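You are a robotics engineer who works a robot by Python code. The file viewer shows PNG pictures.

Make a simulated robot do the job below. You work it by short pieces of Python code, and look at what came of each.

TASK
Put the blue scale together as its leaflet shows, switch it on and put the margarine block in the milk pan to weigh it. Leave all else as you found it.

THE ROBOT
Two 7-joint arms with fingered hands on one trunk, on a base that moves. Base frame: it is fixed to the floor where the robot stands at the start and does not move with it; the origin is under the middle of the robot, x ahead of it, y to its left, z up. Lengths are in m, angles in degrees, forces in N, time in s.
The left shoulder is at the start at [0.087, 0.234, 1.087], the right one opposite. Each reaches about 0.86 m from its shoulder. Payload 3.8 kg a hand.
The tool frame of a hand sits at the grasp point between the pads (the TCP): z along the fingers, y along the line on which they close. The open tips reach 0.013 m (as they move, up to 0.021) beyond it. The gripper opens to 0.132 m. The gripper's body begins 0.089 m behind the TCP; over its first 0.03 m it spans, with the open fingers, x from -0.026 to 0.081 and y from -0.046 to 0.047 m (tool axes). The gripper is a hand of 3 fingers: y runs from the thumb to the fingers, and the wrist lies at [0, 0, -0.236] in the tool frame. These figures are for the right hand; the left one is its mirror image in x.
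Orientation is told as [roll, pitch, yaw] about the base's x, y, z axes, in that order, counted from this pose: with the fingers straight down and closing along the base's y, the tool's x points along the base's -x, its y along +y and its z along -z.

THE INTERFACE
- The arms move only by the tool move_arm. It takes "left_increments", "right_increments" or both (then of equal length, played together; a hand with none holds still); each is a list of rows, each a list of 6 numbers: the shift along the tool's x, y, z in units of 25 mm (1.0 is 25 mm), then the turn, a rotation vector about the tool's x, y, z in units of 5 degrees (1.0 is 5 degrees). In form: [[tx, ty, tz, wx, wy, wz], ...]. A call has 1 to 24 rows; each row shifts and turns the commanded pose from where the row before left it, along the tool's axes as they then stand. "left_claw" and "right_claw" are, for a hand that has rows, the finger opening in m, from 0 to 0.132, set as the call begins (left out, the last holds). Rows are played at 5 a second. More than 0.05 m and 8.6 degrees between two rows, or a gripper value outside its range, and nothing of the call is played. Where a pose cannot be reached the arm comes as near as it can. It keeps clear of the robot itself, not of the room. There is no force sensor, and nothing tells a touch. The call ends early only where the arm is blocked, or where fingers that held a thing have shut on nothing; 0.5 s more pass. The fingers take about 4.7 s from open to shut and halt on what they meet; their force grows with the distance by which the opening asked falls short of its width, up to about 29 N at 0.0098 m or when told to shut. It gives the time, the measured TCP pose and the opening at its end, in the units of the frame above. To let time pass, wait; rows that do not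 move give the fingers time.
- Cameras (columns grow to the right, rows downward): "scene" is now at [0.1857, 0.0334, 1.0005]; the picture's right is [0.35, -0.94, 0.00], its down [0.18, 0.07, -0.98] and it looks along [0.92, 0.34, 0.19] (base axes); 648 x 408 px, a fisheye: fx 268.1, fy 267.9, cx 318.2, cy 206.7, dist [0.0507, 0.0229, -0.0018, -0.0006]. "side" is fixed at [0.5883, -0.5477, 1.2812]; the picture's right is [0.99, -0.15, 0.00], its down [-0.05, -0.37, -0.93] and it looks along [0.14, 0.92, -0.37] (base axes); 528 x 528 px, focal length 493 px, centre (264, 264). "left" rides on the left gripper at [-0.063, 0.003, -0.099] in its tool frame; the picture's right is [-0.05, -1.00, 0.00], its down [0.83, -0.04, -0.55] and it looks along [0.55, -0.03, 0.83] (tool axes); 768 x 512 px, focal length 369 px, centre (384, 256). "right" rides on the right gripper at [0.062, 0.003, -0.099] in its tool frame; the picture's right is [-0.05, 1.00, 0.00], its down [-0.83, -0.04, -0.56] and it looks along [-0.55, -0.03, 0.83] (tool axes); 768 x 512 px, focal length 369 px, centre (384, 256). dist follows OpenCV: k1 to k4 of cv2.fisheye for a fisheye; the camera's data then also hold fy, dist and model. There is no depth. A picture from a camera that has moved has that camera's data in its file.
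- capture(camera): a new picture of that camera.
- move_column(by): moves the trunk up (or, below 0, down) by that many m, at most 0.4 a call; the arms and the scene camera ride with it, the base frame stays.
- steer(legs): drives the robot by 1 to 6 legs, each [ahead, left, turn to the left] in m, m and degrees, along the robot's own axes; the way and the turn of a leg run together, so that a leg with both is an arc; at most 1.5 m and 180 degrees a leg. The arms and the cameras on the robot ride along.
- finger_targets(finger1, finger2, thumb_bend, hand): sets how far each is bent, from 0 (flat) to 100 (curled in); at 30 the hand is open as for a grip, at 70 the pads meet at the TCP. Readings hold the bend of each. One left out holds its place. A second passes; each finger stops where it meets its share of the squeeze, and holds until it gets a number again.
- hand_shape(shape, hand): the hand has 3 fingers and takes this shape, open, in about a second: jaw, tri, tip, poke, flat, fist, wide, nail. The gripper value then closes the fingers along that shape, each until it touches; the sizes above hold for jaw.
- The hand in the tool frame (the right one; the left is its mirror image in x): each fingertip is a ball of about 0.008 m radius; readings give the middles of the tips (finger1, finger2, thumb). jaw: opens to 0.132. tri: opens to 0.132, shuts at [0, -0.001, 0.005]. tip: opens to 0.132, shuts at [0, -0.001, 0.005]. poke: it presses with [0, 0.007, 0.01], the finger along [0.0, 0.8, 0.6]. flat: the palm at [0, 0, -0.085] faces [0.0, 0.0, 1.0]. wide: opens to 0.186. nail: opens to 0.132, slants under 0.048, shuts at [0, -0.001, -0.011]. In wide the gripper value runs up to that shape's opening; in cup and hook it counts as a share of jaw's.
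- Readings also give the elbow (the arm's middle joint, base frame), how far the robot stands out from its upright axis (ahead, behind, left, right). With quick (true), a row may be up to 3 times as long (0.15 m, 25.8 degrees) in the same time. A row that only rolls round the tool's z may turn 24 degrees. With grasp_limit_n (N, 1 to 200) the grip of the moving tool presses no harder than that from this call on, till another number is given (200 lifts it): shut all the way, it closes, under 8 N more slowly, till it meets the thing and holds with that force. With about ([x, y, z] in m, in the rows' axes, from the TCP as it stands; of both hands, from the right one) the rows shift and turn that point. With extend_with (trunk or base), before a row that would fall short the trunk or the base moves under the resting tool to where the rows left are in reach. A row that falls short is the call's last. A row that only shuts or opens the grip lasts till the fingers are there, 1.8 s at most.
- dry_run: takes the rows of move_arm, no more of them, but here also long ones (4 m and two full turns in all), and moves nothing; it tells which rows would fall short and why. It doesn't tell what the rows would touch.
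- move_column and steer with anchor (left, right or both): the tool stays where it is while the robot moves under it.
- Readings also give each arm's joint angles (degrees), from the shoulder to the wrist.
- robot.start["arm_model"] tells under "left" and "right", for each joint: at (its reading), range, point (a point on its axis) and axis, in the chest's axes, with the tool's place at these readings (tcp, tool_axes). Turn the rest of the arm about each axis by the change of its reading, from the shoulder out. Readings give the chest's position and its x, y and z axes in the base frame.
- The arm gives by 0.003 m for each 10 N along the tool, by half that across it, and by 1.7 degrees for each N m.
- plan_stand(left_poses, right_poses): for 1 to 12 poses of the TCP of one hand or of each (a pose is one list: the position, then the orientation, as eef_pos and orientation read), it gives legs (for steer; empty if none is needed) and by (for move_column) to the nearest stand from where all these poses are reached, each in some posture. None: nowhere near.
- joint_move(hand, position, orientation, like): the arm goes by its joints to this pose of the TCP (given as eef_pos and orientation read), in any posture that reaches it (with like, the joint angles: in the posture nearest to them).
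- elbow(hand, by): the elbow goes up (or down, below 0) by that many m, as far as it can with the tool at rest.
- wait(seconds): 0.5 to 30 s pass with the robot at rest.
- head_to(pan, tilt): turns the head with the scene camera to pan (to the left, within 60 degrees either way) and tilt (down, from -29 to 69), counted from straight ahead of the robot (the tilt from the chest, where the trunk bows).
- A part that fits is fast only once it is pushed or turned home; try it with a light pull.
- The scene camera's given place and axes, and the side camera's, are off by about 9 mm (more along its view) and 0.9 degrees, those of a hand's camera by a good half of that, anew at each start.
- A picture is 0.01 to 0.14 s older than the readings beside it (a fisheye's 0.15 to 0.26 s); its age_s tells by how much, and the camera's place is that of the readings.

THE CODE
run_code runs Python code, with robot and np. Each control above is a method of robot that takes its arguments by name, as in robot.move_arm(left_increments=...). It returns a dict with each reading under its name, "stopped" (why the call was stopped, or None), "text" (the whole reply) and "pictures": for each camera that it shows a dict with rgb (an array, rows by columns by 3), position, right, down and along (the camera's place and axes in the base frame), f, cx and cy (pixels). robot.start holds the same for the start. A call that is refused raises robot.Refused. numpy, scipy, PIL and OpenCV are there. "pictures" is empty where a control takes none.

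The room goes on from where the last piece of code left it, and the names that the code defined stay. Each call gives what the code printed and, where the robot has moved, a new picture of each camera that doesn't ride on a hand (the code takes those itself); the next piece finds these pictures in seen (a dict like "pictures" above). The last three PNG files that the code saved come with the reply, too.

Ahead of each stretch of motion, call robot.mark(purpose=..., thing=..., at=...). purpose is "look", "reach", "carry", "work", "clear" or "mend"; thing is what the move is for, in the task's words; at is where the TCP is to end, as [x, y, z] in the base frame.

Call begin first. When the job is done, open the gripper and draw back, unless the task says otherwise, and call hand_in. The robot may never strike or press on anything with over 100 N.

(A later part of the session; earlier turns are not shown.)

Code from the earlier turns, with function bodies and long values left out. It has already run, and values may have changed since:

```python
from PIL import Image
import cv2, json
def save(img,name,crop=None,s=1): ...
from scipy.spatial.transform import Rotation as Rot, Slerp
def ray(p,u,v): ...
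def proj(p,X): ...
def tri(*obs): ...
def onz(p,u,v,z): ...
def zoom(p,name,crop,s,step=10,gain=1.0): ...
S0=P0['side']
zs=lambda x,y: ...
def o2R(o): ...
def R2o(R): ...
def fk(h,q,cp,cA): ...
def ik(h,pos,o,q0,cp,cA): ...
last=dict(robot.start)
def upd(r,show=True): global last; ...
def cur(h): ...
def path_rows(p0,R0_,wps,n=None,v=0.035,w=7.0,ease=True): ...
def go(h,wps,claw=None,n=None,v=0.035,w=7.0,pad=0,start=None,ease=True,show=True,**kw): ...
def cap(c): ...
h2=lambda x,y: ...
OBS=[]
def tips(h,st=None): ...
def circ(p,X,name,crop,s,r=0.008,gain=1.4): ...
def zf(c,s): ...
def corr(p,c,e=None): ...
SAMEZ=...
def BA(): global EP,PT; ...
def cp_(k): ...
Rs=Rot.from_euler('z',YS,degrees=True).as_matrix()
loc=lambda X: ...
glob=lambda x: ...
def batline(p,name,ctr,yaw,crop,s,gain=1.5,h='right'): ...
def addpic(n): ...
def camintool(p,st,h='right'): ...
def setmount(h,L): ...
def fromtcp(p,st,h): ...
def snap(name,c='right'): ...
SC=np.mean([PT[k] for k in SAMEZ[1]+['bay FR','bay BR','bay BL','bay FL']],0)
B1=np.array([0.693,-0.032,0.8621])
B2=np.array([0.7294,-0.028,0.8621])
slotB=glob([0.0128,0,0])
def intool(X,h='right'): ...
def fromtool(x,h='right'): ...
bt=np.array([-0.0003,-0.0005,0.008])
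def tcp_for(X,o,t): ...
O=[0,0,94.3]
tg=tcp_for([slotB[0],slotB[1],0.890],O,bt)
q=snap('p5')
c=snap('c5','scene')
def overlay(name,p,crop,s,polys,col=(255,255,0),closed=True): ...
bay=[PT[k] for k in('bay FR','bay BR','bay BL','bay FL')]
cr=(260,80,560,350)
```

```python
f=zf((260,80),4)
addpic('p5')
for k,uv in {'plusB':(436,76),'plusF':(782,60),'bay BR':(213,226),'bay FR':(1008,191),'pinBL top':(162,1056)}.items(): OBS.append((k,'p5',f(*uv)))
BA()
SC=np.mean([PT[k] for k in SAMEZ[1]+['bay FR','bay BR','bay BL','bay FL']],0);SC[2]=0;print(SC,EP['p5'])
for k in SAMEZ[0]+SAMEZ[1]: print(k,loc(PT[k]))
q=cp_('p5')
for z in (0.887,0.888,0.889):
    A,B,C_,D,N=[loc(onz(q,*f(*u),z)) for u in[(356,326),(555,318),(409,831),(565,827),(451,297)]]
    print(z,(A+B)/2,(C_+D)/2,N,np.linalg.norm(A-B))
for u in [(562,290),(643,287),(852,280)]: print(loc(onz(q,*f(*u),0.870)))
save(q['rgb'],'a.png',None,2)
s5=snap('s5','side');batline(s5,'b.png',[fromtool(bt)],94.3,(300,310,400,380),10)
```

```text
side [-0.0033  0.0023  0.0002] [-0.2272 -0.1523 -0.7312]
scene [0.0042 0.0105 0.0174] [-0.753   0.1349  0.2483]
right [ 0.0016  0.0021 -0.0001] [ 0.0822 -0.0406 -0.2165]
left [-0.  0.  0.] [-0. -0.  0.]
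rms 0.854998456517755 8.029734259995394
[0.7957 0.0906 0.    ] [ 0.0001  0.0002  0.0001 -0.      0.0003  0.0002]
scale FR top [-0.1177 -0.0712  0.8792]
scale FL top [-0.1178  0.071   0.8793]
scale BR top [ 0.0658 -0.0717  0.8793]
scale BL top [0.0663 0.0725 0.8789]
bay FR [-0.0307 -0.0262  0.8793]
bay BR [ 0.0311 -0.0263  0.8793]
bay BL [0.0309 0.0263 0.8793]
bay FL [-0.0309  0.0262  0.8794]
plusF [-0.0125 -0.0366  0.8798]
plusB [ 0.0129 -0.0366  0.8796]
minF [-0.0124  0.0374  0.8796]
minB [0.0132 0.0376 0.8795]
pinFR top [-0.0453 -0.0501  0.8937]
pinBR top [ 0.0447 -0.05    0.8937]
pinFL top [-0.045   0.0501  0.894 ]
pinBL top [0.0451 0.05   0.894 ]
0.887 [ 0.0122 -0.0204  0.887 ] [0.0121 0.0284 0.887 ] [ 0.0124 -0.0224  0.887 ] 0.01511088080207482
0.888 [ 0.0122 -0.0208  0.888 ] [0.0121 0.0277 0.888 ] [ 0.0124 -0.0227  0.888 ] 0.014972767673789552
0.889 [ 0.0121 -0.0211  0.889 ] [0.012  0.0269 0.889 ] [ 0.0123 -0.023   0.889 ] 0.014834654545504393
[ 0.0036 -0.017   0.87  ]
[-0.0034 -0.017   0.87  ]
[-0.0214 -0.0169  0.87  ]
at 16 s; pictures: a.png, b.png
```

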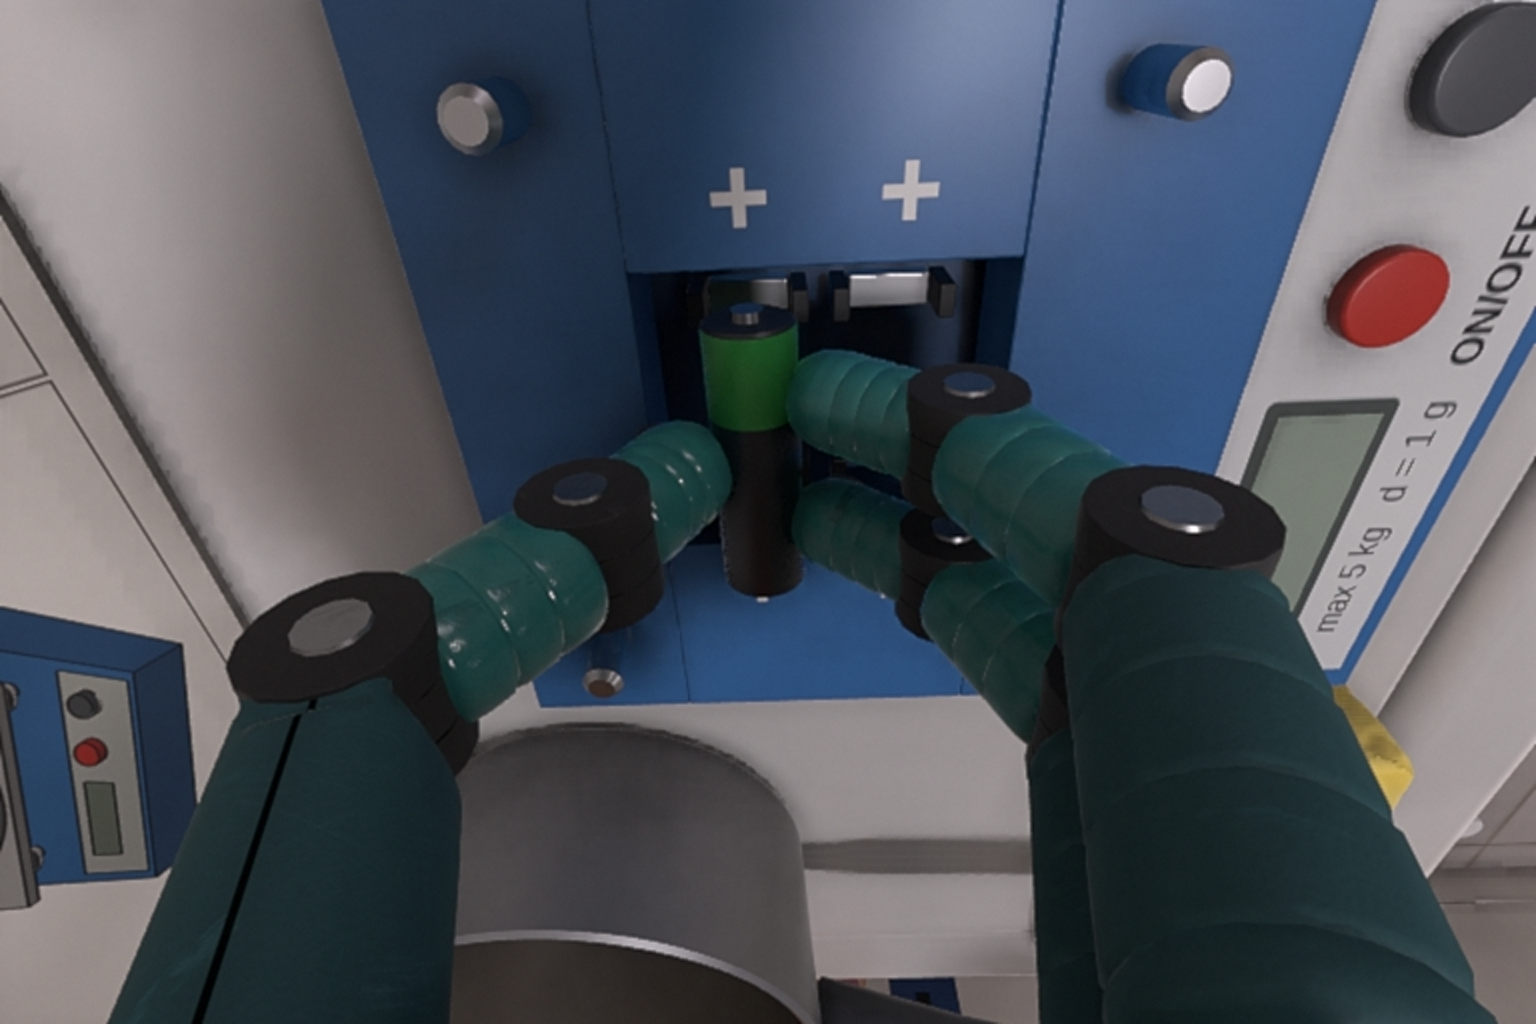

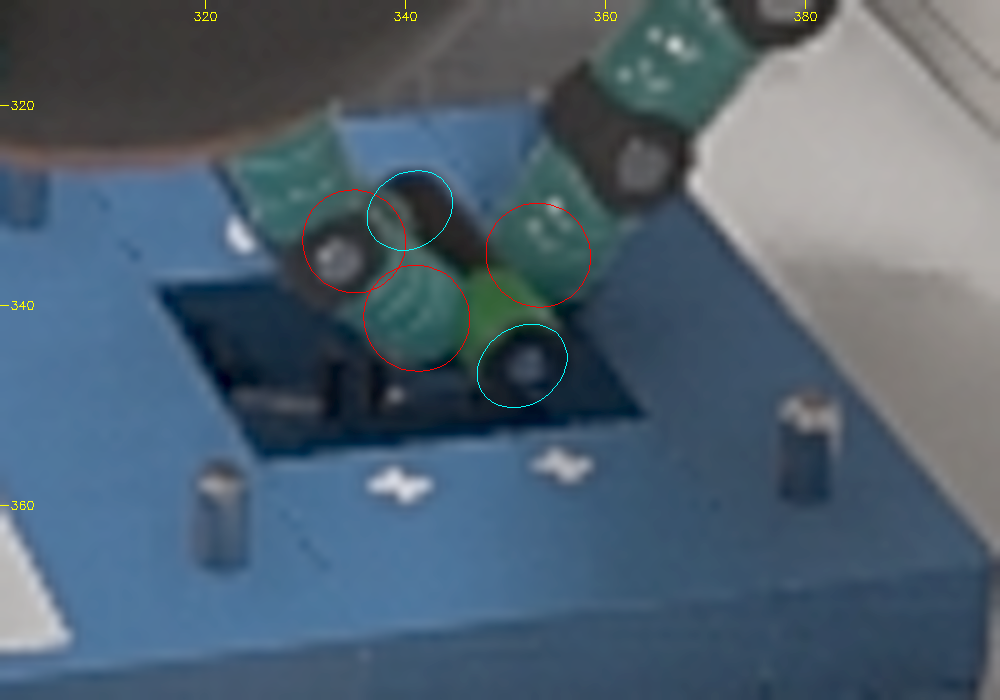

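```python
def nudge(h,d,n=1,dyaw=0,**kw):
    p,R=cur(h);return go(h,[(p+np.array(d),Rot.from_euler('z',dyaw,degrees=True).as_matrix()@R)],n=n,show=False,**kw)
def rep(h='right'): print(last['time'],last['stopped'],last[h+'_eef_pos'],'loc',loc(last[h+'_eef_pos']),last[h+'_orientation'],last[h+'_opening'],last[h+'_fingertips'])
rep()
bt=intool(glob([0.0122,0.0024,0.8883]));print(bt)
nudge('right',Rs@[0.0002,-0.0022,-0.0003]);rep()
b=loc(fromtool(bt));print(b)
```

```text
16.2 None [0.8072, 0.0936, 0.896] loc [0.0117 0.0021 0.896 ] [0.0, 0.1, 94.7] 0.009 [[0.0125, 0.0127, 0.0044], [-0.0128, 0.0134, 0.0052], [-0.0004, -0.0122, 0.0036]]
[-0.0003 -0.0005  0.0077]
16.6 None [0.8076, 0.0907, 0.8968] loc [ 0.0119 -0.0008  0.8968] [0.0, 0.1, 94.7] 0.009 [[0.0125, 0.0127, 0.0044], [-0.0128, 0.0134, 0.0052], [-0.0004, -0.0122, 0.0036]]
[ 0.0124 -0.0005  0.8891]
at 17 s; pictures: scene, side
```

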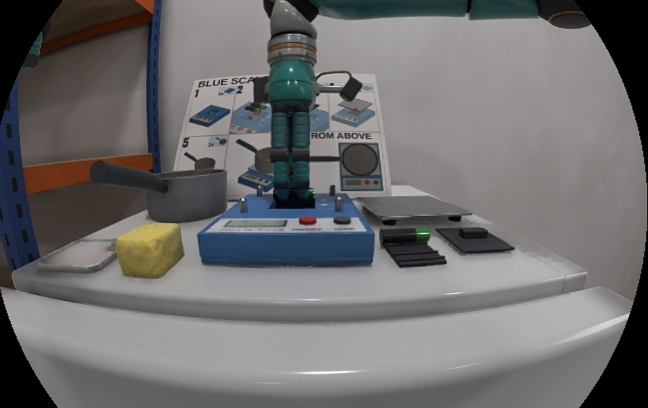

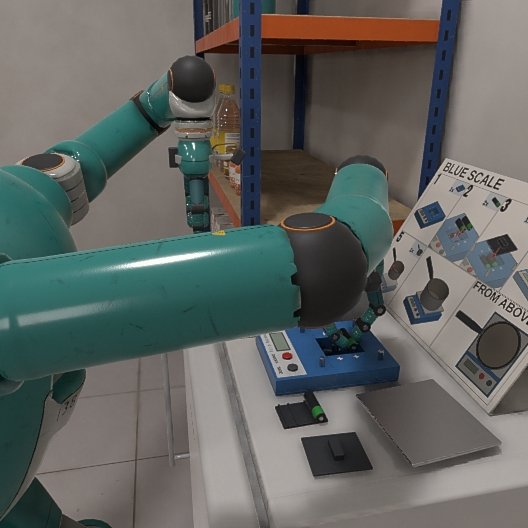

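```python
nudge('right',Rs@[0.0002,0.0,-0.0075],n=3);rep();print(loc(fromtool(bt)))
q=snap('p6');bay=[PT[k] for k in('bay FR','bay BR','bay BL','bay FL')]
batline(q,'a.png',[fromtool(bt)],94.3,cr,4);overlay('a.png',q,cr,4,[bay])
```

```text
17.5 None [0.8072, 0.0905, 0.8902] loc [ 0.0115 -0.001   0.8902] [0.0, 0.1, 94.8] 0.0089 [[0.0125, 0.0127, 0.0044], [-0.0128, 0.0134, 0.0052], [-0.0004, -0.0122, 0.0036]]
[ 0.012  -0.0007  0.8825]
at 17 s; pictures: scene, side, a.png
```

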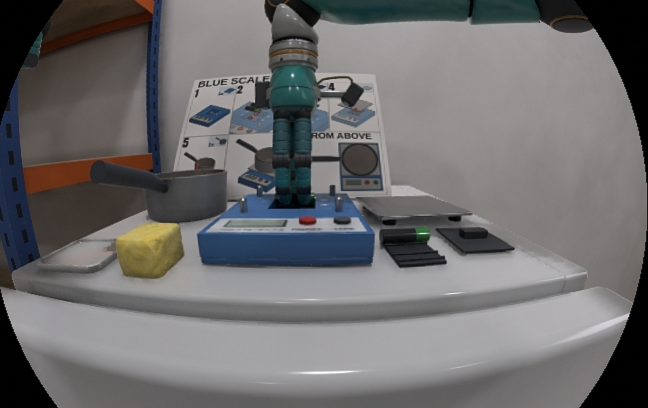

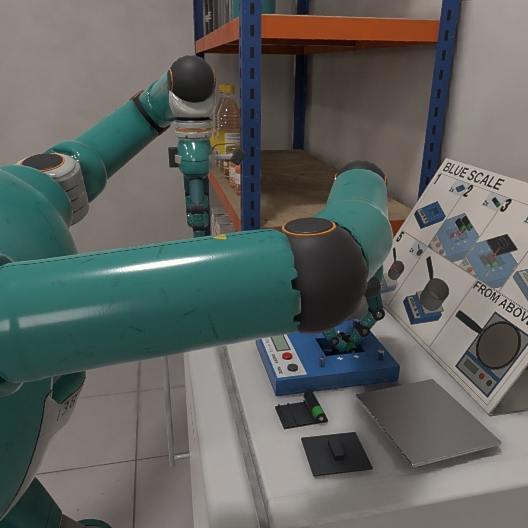

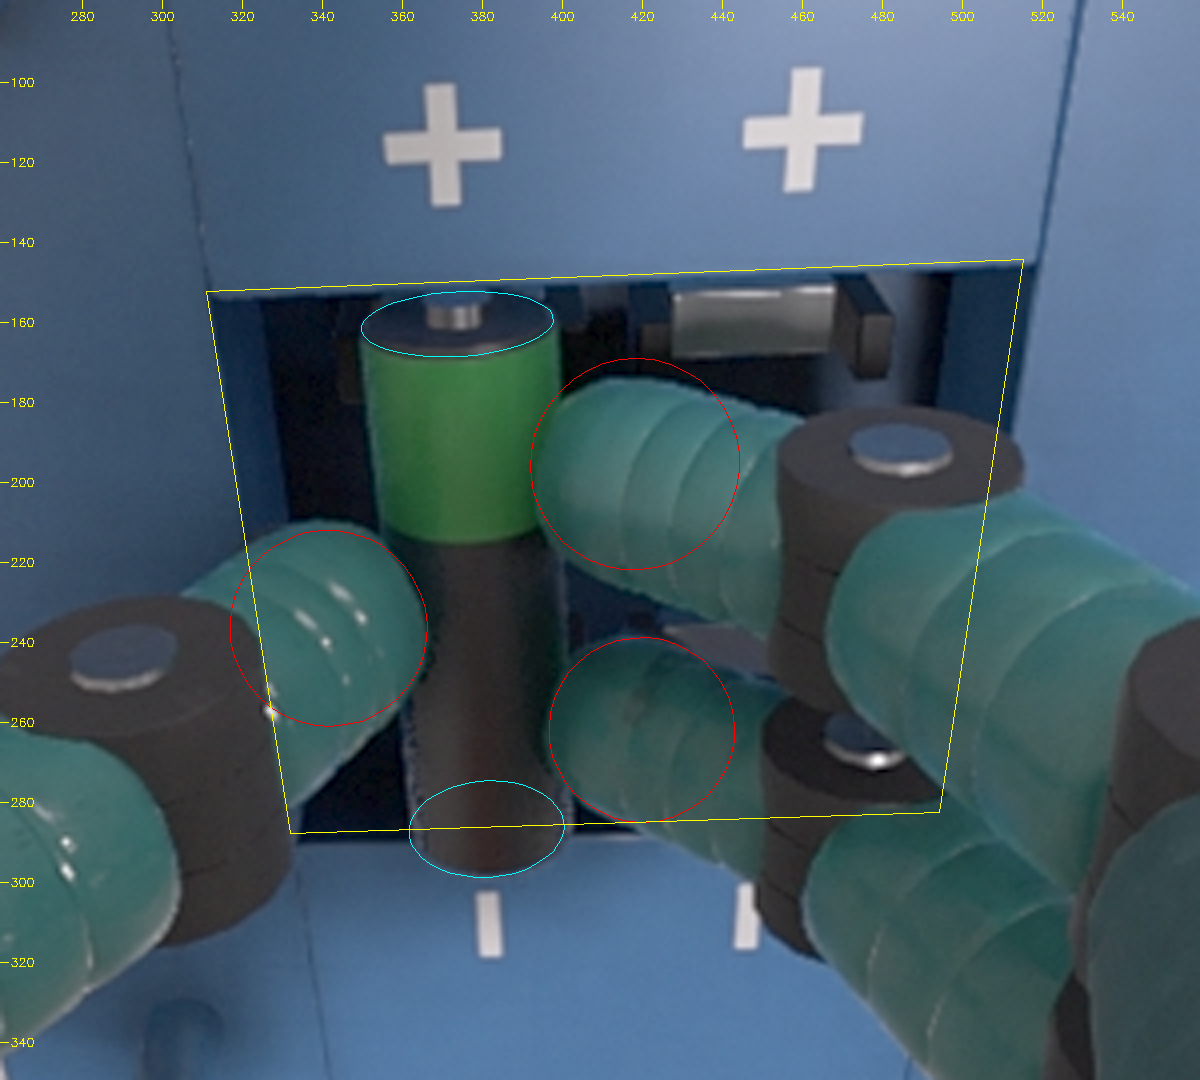

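```python
from scipy import ndimage as ndi
def blob(q,X,rad=22):
    u,v=proj(q,X)[0];u0,v0=int(u)-rad,int(v)-rad
    im=q['rgb'][max(v0,0):v0+2*rad,max(u0,0):u0+2*rad].astype(float)
    m=(im[...,0]>0.87*im[...,2])&(im[...,0]>110);L,n=ndi.label(m)
    if n==0: return None
    cs=np.array(ndi.center_of_mass(m,L,range(1,n+1)))[:,::-1]+[max(u0,0),max(v0,0)];sz=ndi.sum(m,L,range(1,n+1))
    d=np.linalg.norm(cs-[u,v],axis=1)+1000*(sz<25);return cs[np.argmin(d)]
def scale_off(q,keys=('plusF','plusB','minB')):
    out=[]
    for k in keys:
        uv=blob(q,PT[k])
        if uv is not None: out.append(Rs.T@(onz(q,*uv,PT[k][2])-PT[k]));print(k,uv,out[-1])
    return np.mean(out,0)
print(scale_off(q))
nudge('right',Rs@[0.0003,0.0006,-0.0017],n=1);rep()
q=snap('p7');o=scale_off(q);print('battery in scale',loc(fromtool(bt))-o)
batline(q,'a.png',[fromtool(bt)],94.3,cr,4);overlay('a.png',q,cr,4,[bay])
```

```text
plusF [460.0786 111.9675] [-0.0008  0.0003  0.    ]
plusB [370.3567 115.9213] [-0.0006  0.0003  0.    ]
minB [381.9733 310.76  ] [-0.0009  0.0011  0.    ]
[-0.0008  0.0006  0.    ]
17.9 None [0.807, 0.0915, 0.8887] loc [0.0114 0.0001 0.8887] [-0.1, 0.1, 94.8] 0.009 [[0.0125, 0.0127, 0.0044], [-0.0128, 0.0134, 0.0052], [0.0003, -0.0118, 0.0035]]
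plusF [459.4255 112.6862] [-0.0004  0.0012  0.    ]
plusB [368.8867 116.5722] [-0.0003  0.0012  0.    ]
minB [380.8551 313.0435] [-0.0006  0.002   0.    ]
battery in scale [ 0.0123 -0.0011  0.881 ]
at 18 s; pictures: scene, side, a.png
```

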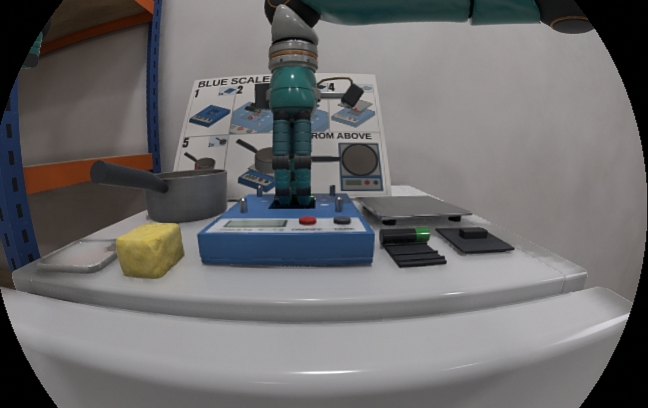

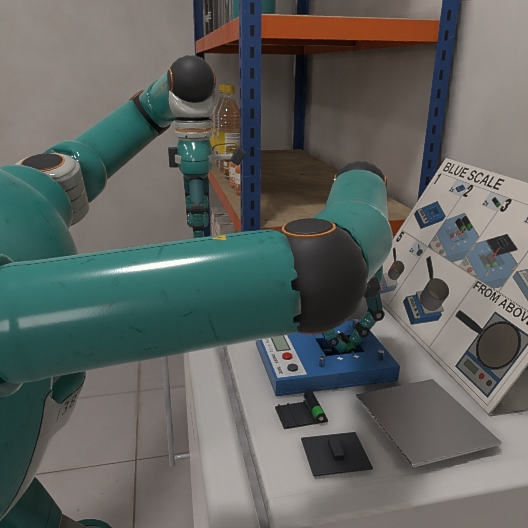

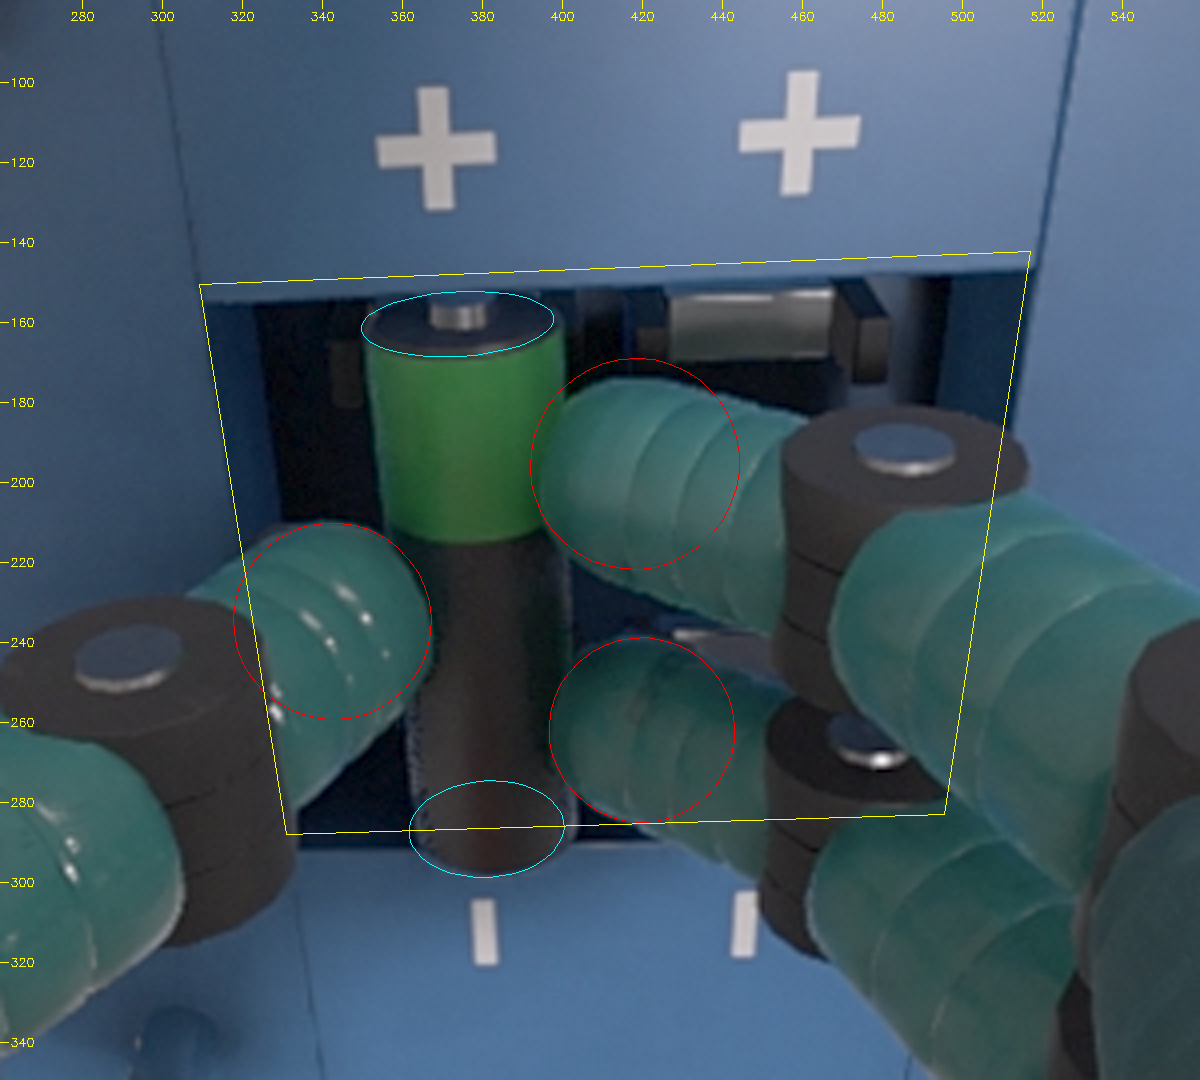

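```python
nudge('right',Rs@[0.0002,0.001,0.0003],n=1);rep()
q=snap('p8');o=scale_off(q);print('battery in scale',loc(fromtool(bt))-o)
batline(q,'a.png',[fromtool(bt)],94.3,cr,4);overlay('a.png',q,cr,4,[bay])
def shift(a,b,box):
    A,B=[cv2.cvtColor(x[box[1]:box[3],box[0]:box[2]],cv2.COLOR_RGB2GRAY).astype(np.float32) for x in(a,b)]
    return cv2.findTransformECC(A,B,np.eye(2,3,dtype=np.float32),cv2.MOTION_TRANSLATION)[1][:,2]
s=cap('side');print(shift(S0['rgb'],s['rgb'],(262,360,330,392)),shift(S0['rgb'],s['rgb'],(295,425,380,480)))
```

```text
18.6 None [0.8069, 0.0919, 0.8888] loc [0.0113 0.0005 0.8888] [0.0, 0.2, 94.7] 0.0089 [[0.0117, 0.0136, 0.0048], [-0.0121, 0.0145, 0.0053], [0.0003, -0.0118, 0.0035]]
plusF [460.8154 109.6923] [-0.001   0.0009  0.    ]
plusB [369.4763 113.8719] [-0.0007  0.0009  0.    ]
minB [381.4342 311.6974] [-0.0009  0.0017  0.    ]
battery in scale [ 0.0126 -0.0004  0.8811]
[ 0.0014 -0.0266] [ 0.9022 -0.0319]
at 19 s; pictures: scene, side, a.png
```

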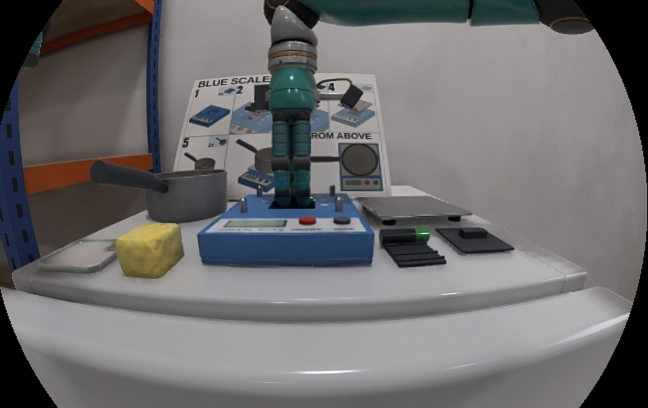

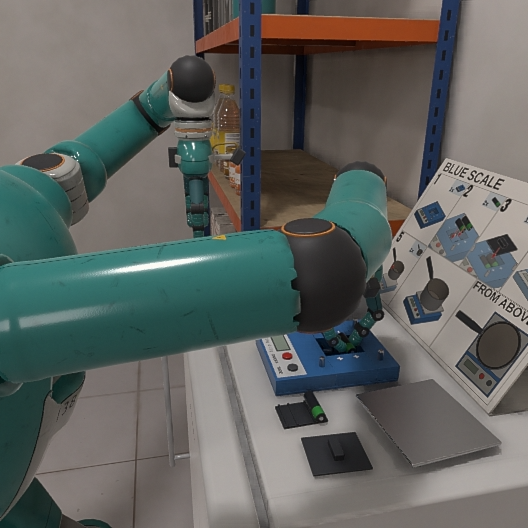

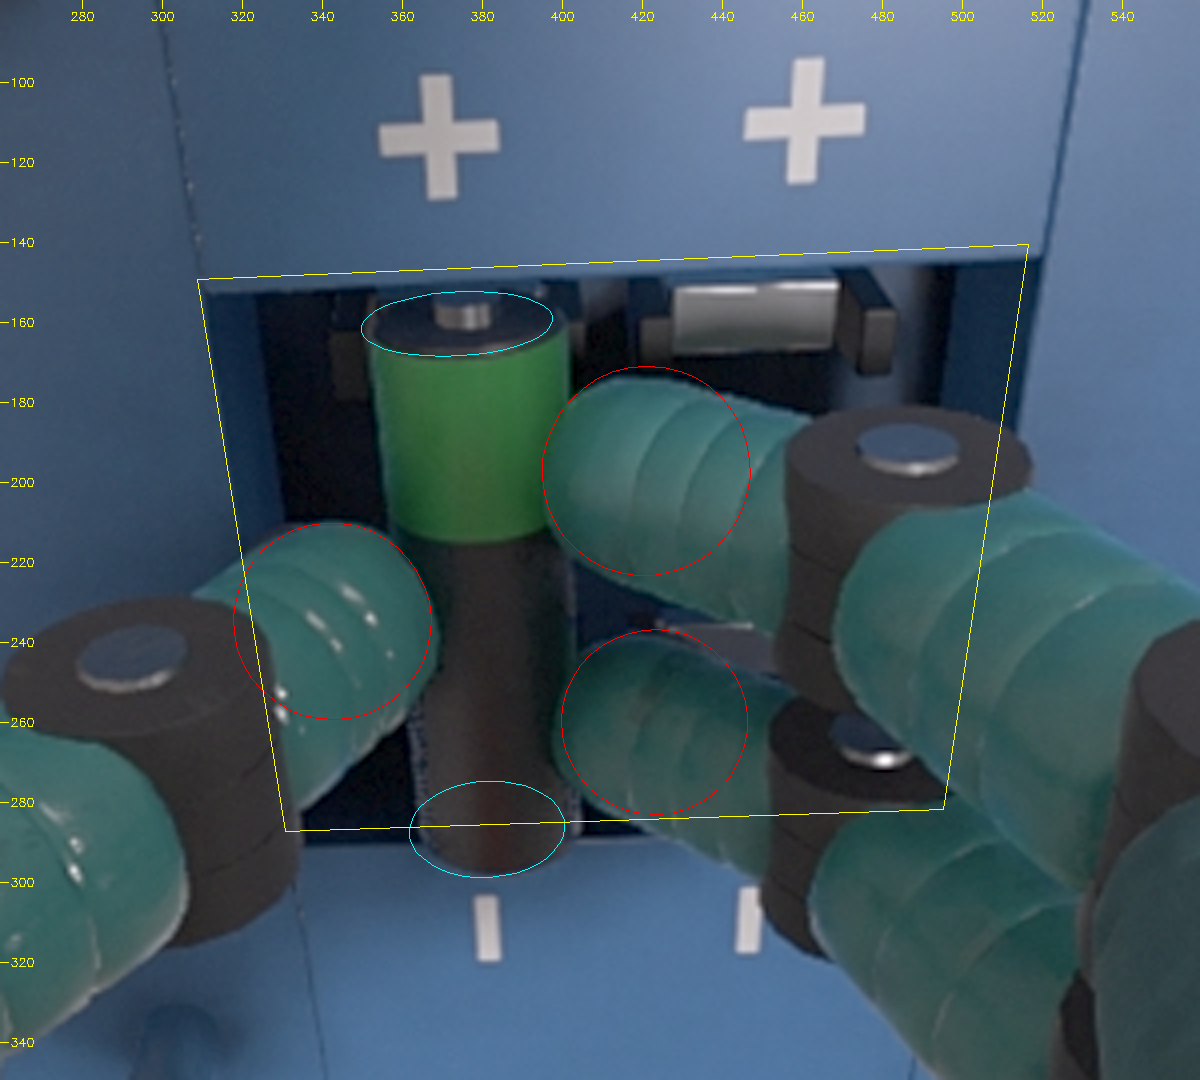

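```python
upd(robot.move_arm(right_increments=[[0]*6],right_claw=0.015),False);rep()
q=snap('p9');o=scale_off(q)
batline(q,'a.png',[glob(np.array([0.0125,0,0.8675])+o)],94.3,cr,4);overlay('a.png',q,cr,4,[np.array(bay)+Rs@o])
s=snap('s9','side');batline(s,'b.png',[glob([0.0125,0,0.8675])],94.3,(300,310,400,380),10)
```

```text
19.7 None [0.8058, 0.0932, 0.8871] loc [0.0103 0.0018 0.8871] [0.0, 0.1, 94.8] 0.0141 [[0.0121, 0.0161, 0.0069], [-0.0114, 0.0155, 0.0058], [0.0007, -0.0135, 0.0033]]
plusF [462.0987 106.2623] [-0.0019  0.0009  0.    ]
plusB [370.1222 110.642 ] [-0.0019  0.001   0.    ]
minB [381.9733 309.4   ] [-0.0023  0.0004  0.    ]
at 20 s; pictures: scene, side, a.png, b.png
```

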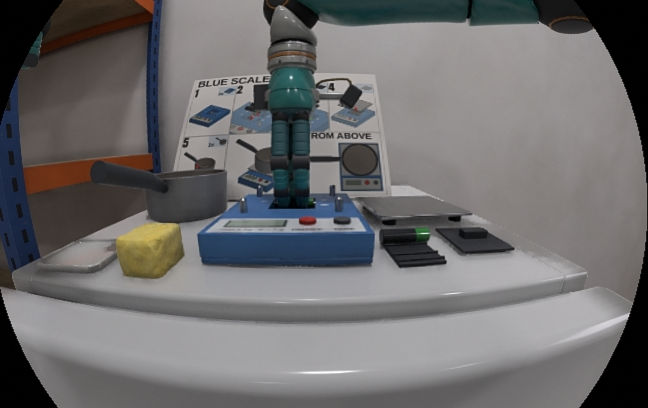

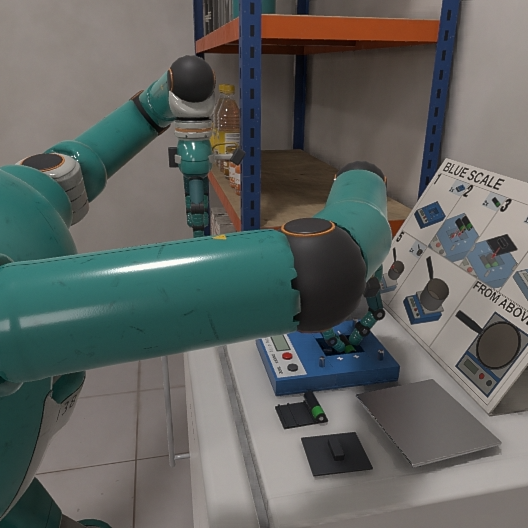

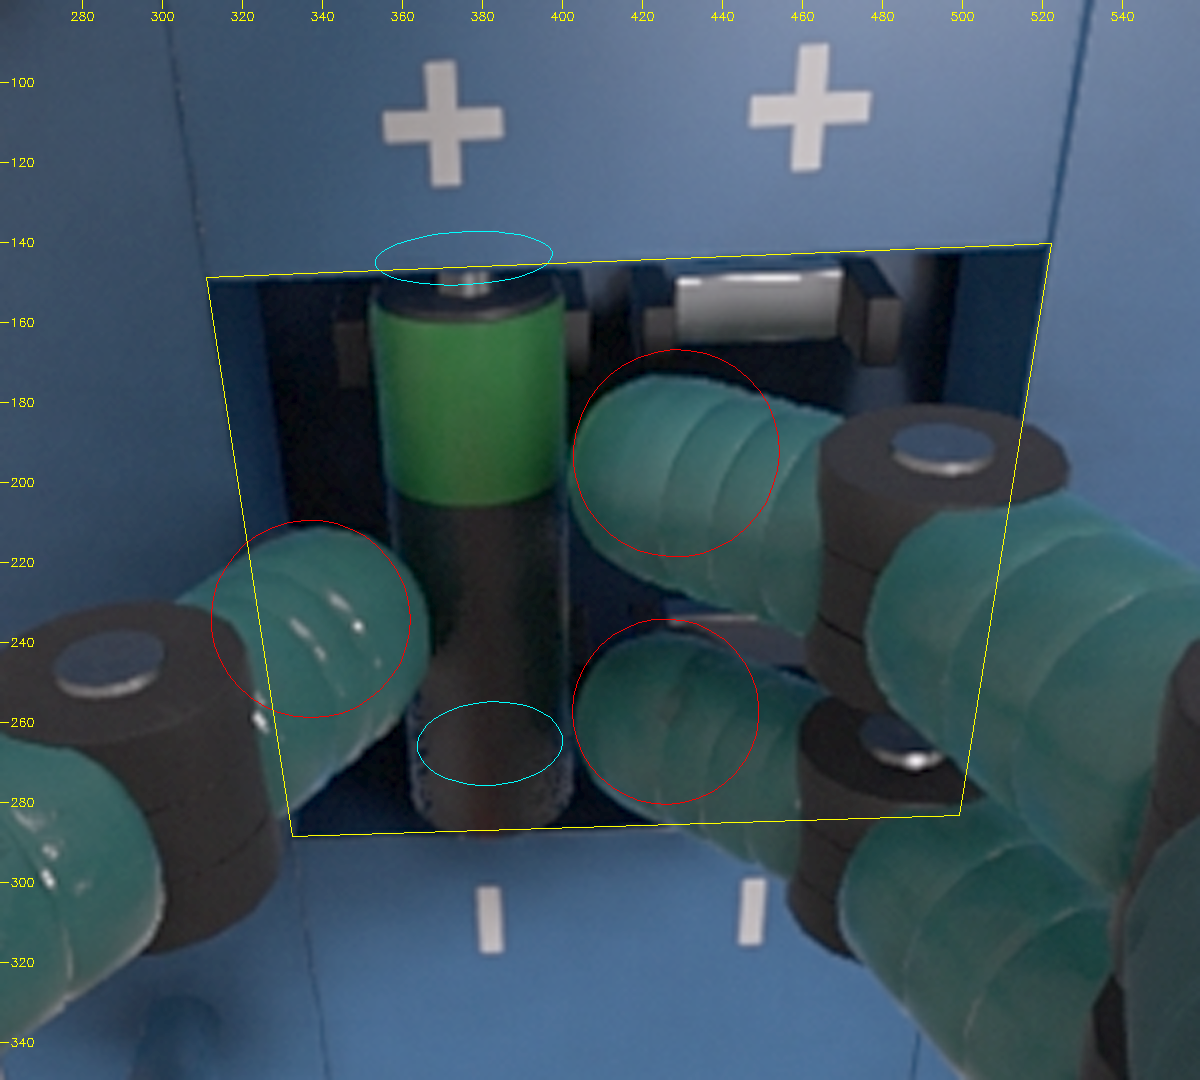

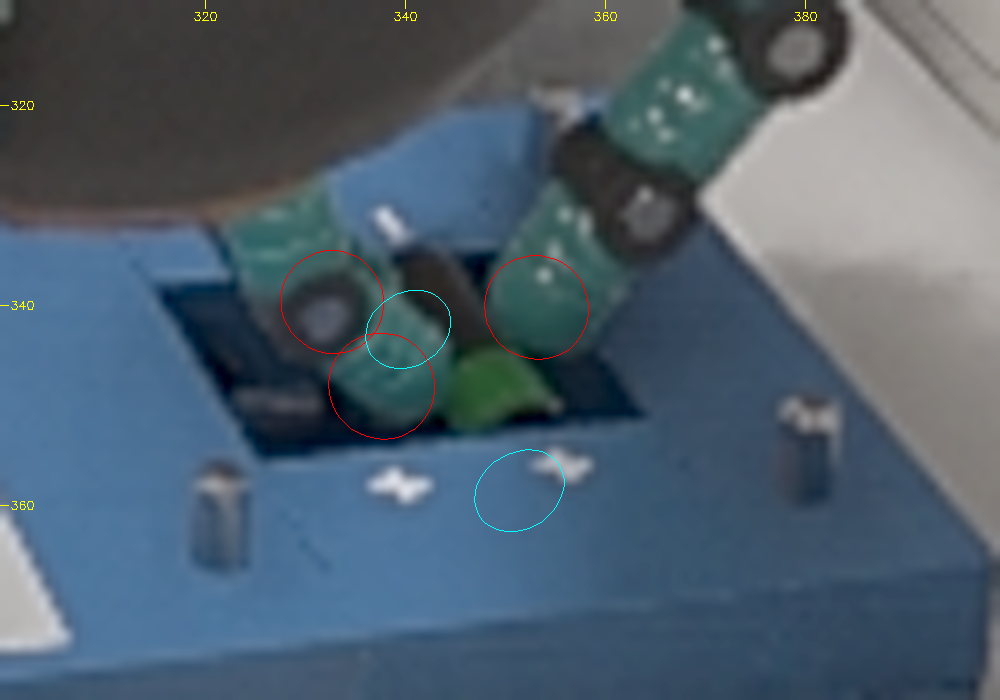

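```python
def batz(q,uv,y=-0.0235):
    o,d=ray(q,*uv);ol=loc(o);dl=Rs.T@d;return ol+dl*(y-ol[1])/dl[1]
print('band edge',batz(q,f(478,506),-0.009+o[1]),'face top',batz(q,f(470,321),-0.0235+o[1]))
O=[0,0,94.5]
robot.mark(purpose='work',thing='first battery',at=glob([0.0055,0,0.885]).tolist())
go('right',[(glob([0.009,0.001,0.895]),O),(glob([0.0045,0.001,0.897]),O)],n=3,show=False)
upd(robot.move_arm(right_increments=[[0]*6],right_claw=0.0,grasp_limit_n=200),False);rep()
q=snap('p10');o=scale_off(q,('plusF','plusB'));print([loc(x)-o for x in tips('right')])
batline(q,'a.png',[glob(np.array([0.0125,0,0.8755])+o)],94.3,cr,4);overlay('a.png',q,cr,4,[np.array(bay)+Rs@o])
s=snap('s10','side');batline(s,'b.png',[glob([0.0125,0,0.8755])],94.3,(300,310,400,380),10)
```

```text
band edge [ 0.0098 -0.0082  0.8836] face top [ 0.0097 -0.0227  0.8832]
21.8 None [0.8024, 0.0909, 0.8984] loc [ 0.0067 -0.0002  0.8984] [0.0, 0.1, 94.2] 0.0 [[0.0116, 0.0018, 0.0036], [-0.0123, 0.0027, 0.004], [0.0001, -0.0033, 0.0027]]
plusF [436.006  102.3224] [0. 0. 0.]
plusB [351.2993 106.5921] [ 0.0003 -0.0001  0.    ]
[array([ 0.0047, -0.0118,  0.8948]), array([0.0039, 0.0121, 0.8944]), array([ 0.0098, -0.0003,  0.8957])]
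at 22 s; pictures: scene, side, a.png, b.png
```

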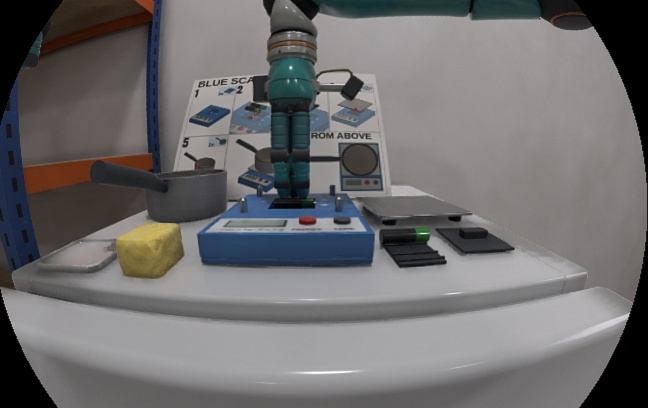

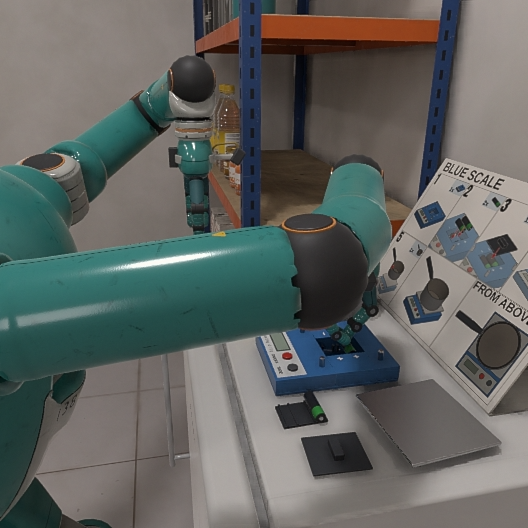

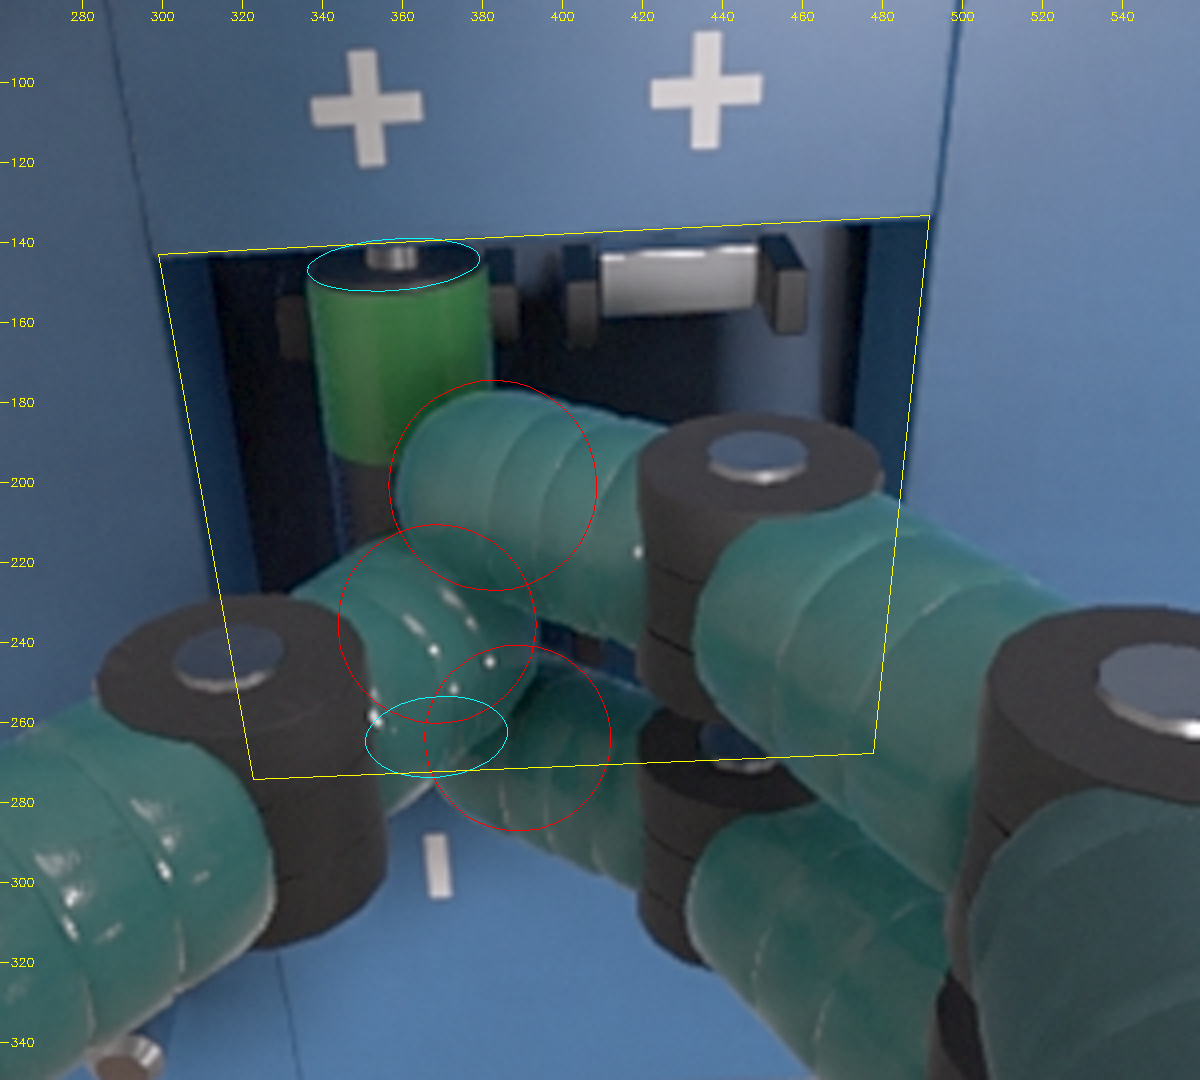

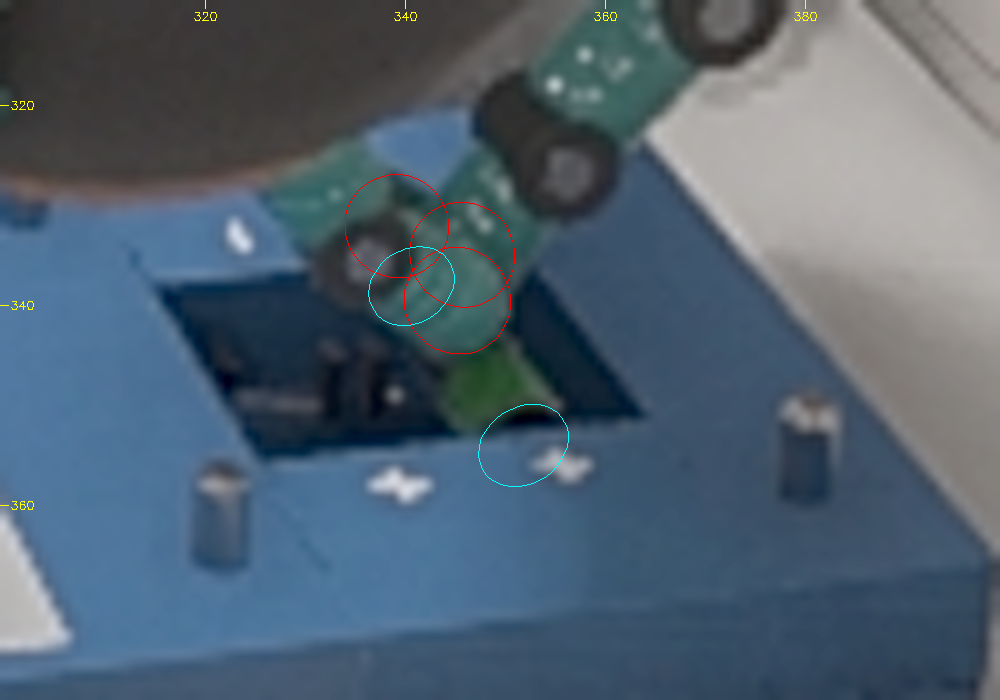

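```python
robot.mark(purpose='work',thing='first battery',at=glob([0.012,0,0.885]).tolist())
O=[0,0.1,94.2]
go('right',[(glob([0.012,0.0,0.8955]),O),(glob([0.012,0.0,0.8845]),O)],n=6,show=False);rep()
q=snap('p11');o=scale_off(q,('plusF','plusB'));print([loc(x)-o for x in tips('right')])
batline(q,'a.png',[glob(np.array([0.0125,0,0.8675])+o)],94.3,cr,4);overlay('a.png',q,cr,4,[np.array(bay)+Rs@o])
s=snap('s11','side');batline(s,'b.png',[glob([0.0125,0,0.8675])],94.3,(300,310,400,380),10)
```

```text
23.5 None [0.8056, 0.0912, 0.8883] loc [ 0.0099 -0.0001  0.8883] [-0.1, 0.1, 94.2] 0.0 [[0.0119, 0.0034, 0.0043], [-0.0119, 0.0034, 0.0055], [-0.0004, -0.0037, 0.0032]]
plusF [456.243  107.8312] [-0.0012 -0.0002  0.    ]
plusB [365.2618 112.507 ] [-0.0012 -0.0003  0.    ]
[array([ 0.0077, -0.0118,  0.884 ]), array([0.0078, 0.012 , 0.8828]), array([0.0148, 0.0005, 0.8851])]
at 23 s; pictures: scene, side, a.png, b.png
```

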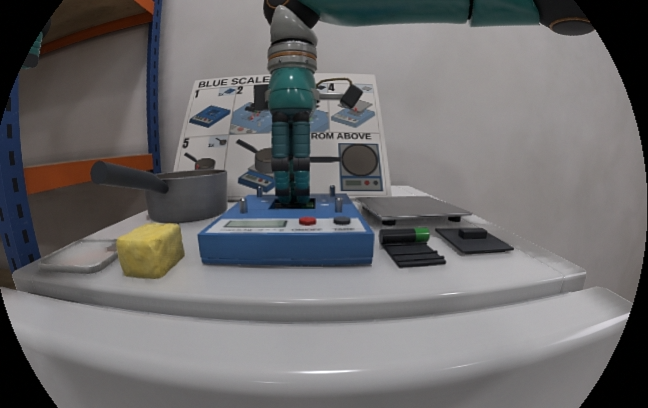

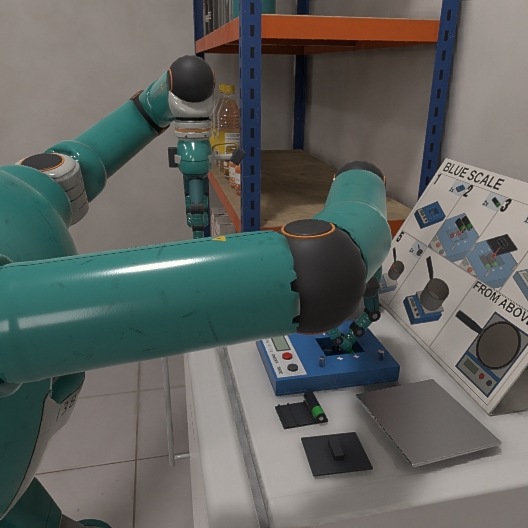

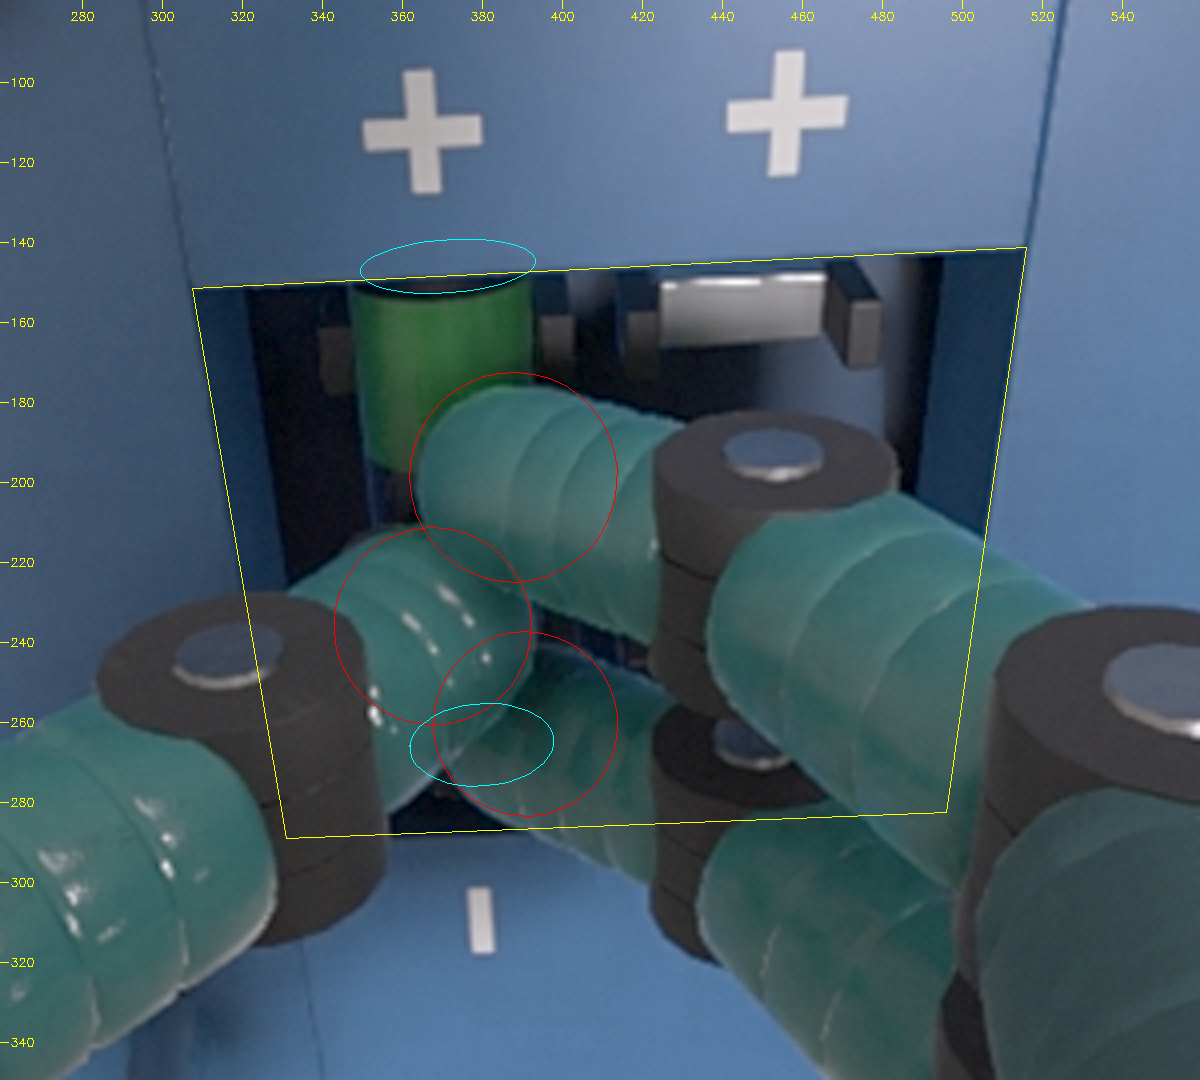

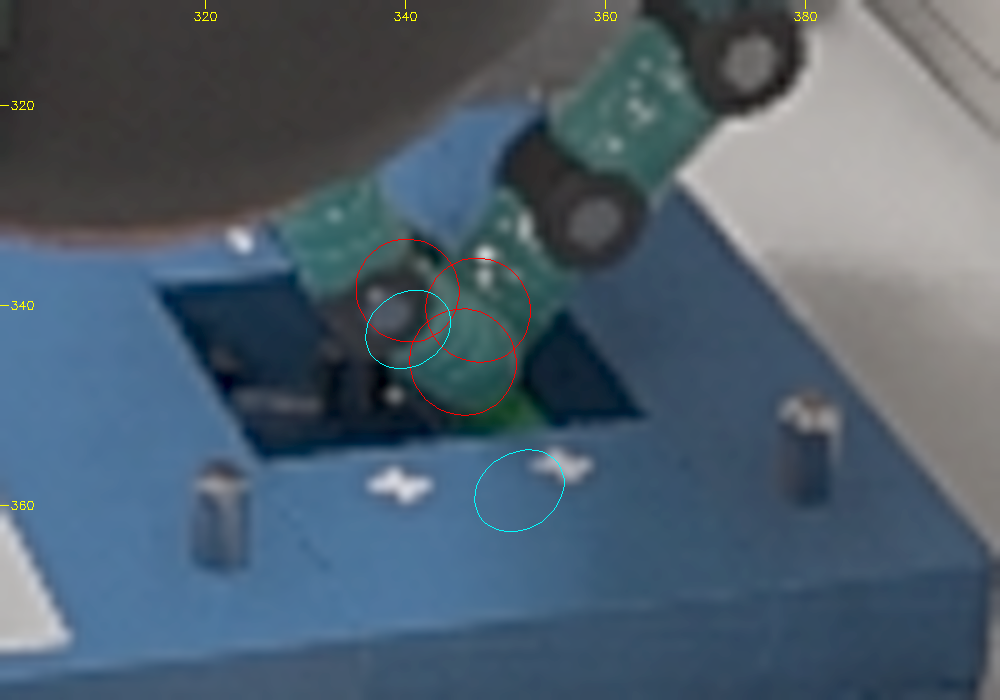

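```python
nudge('right',[0,0,-0.003],n=2);rep()
q=snap('p12');o=scale_off(q,('plusF','plusB'));print([loc(x)-o for x in tips('right')])
batline(q,'a.png',[glob(np.array([0.0125,0,0.8675])+o)],94.3,cr,4);overlay('a.png',q,cr,4,[np.array(bay)+Rs@o])
```

```text
24.2 None [0.8052, 0.0911, 0.888] loc [ 0.0095 -0.0002  0.888 ] [-0.2, 0.0, 94.3] 0.0 [[0.0119, 0.0034, 0.0043], [-0.0119, 0.0034, 0.0055], [-0.0004, -0.0037, 0.0032]]
plusF [455.3102 108.1337] [-0.0012 -0.0003  0.    ]
plusB [364.1301 113.0217] [-0.0012 -0.0003  0.    ]
[array([ 0.0074, -0.0118,  0.8837]), array([0.0074, 0.012 , 0.8825]), array([0.0145, 0.0005, 0.8848])]
at 24 s; pictures: scene, side, a.png
```

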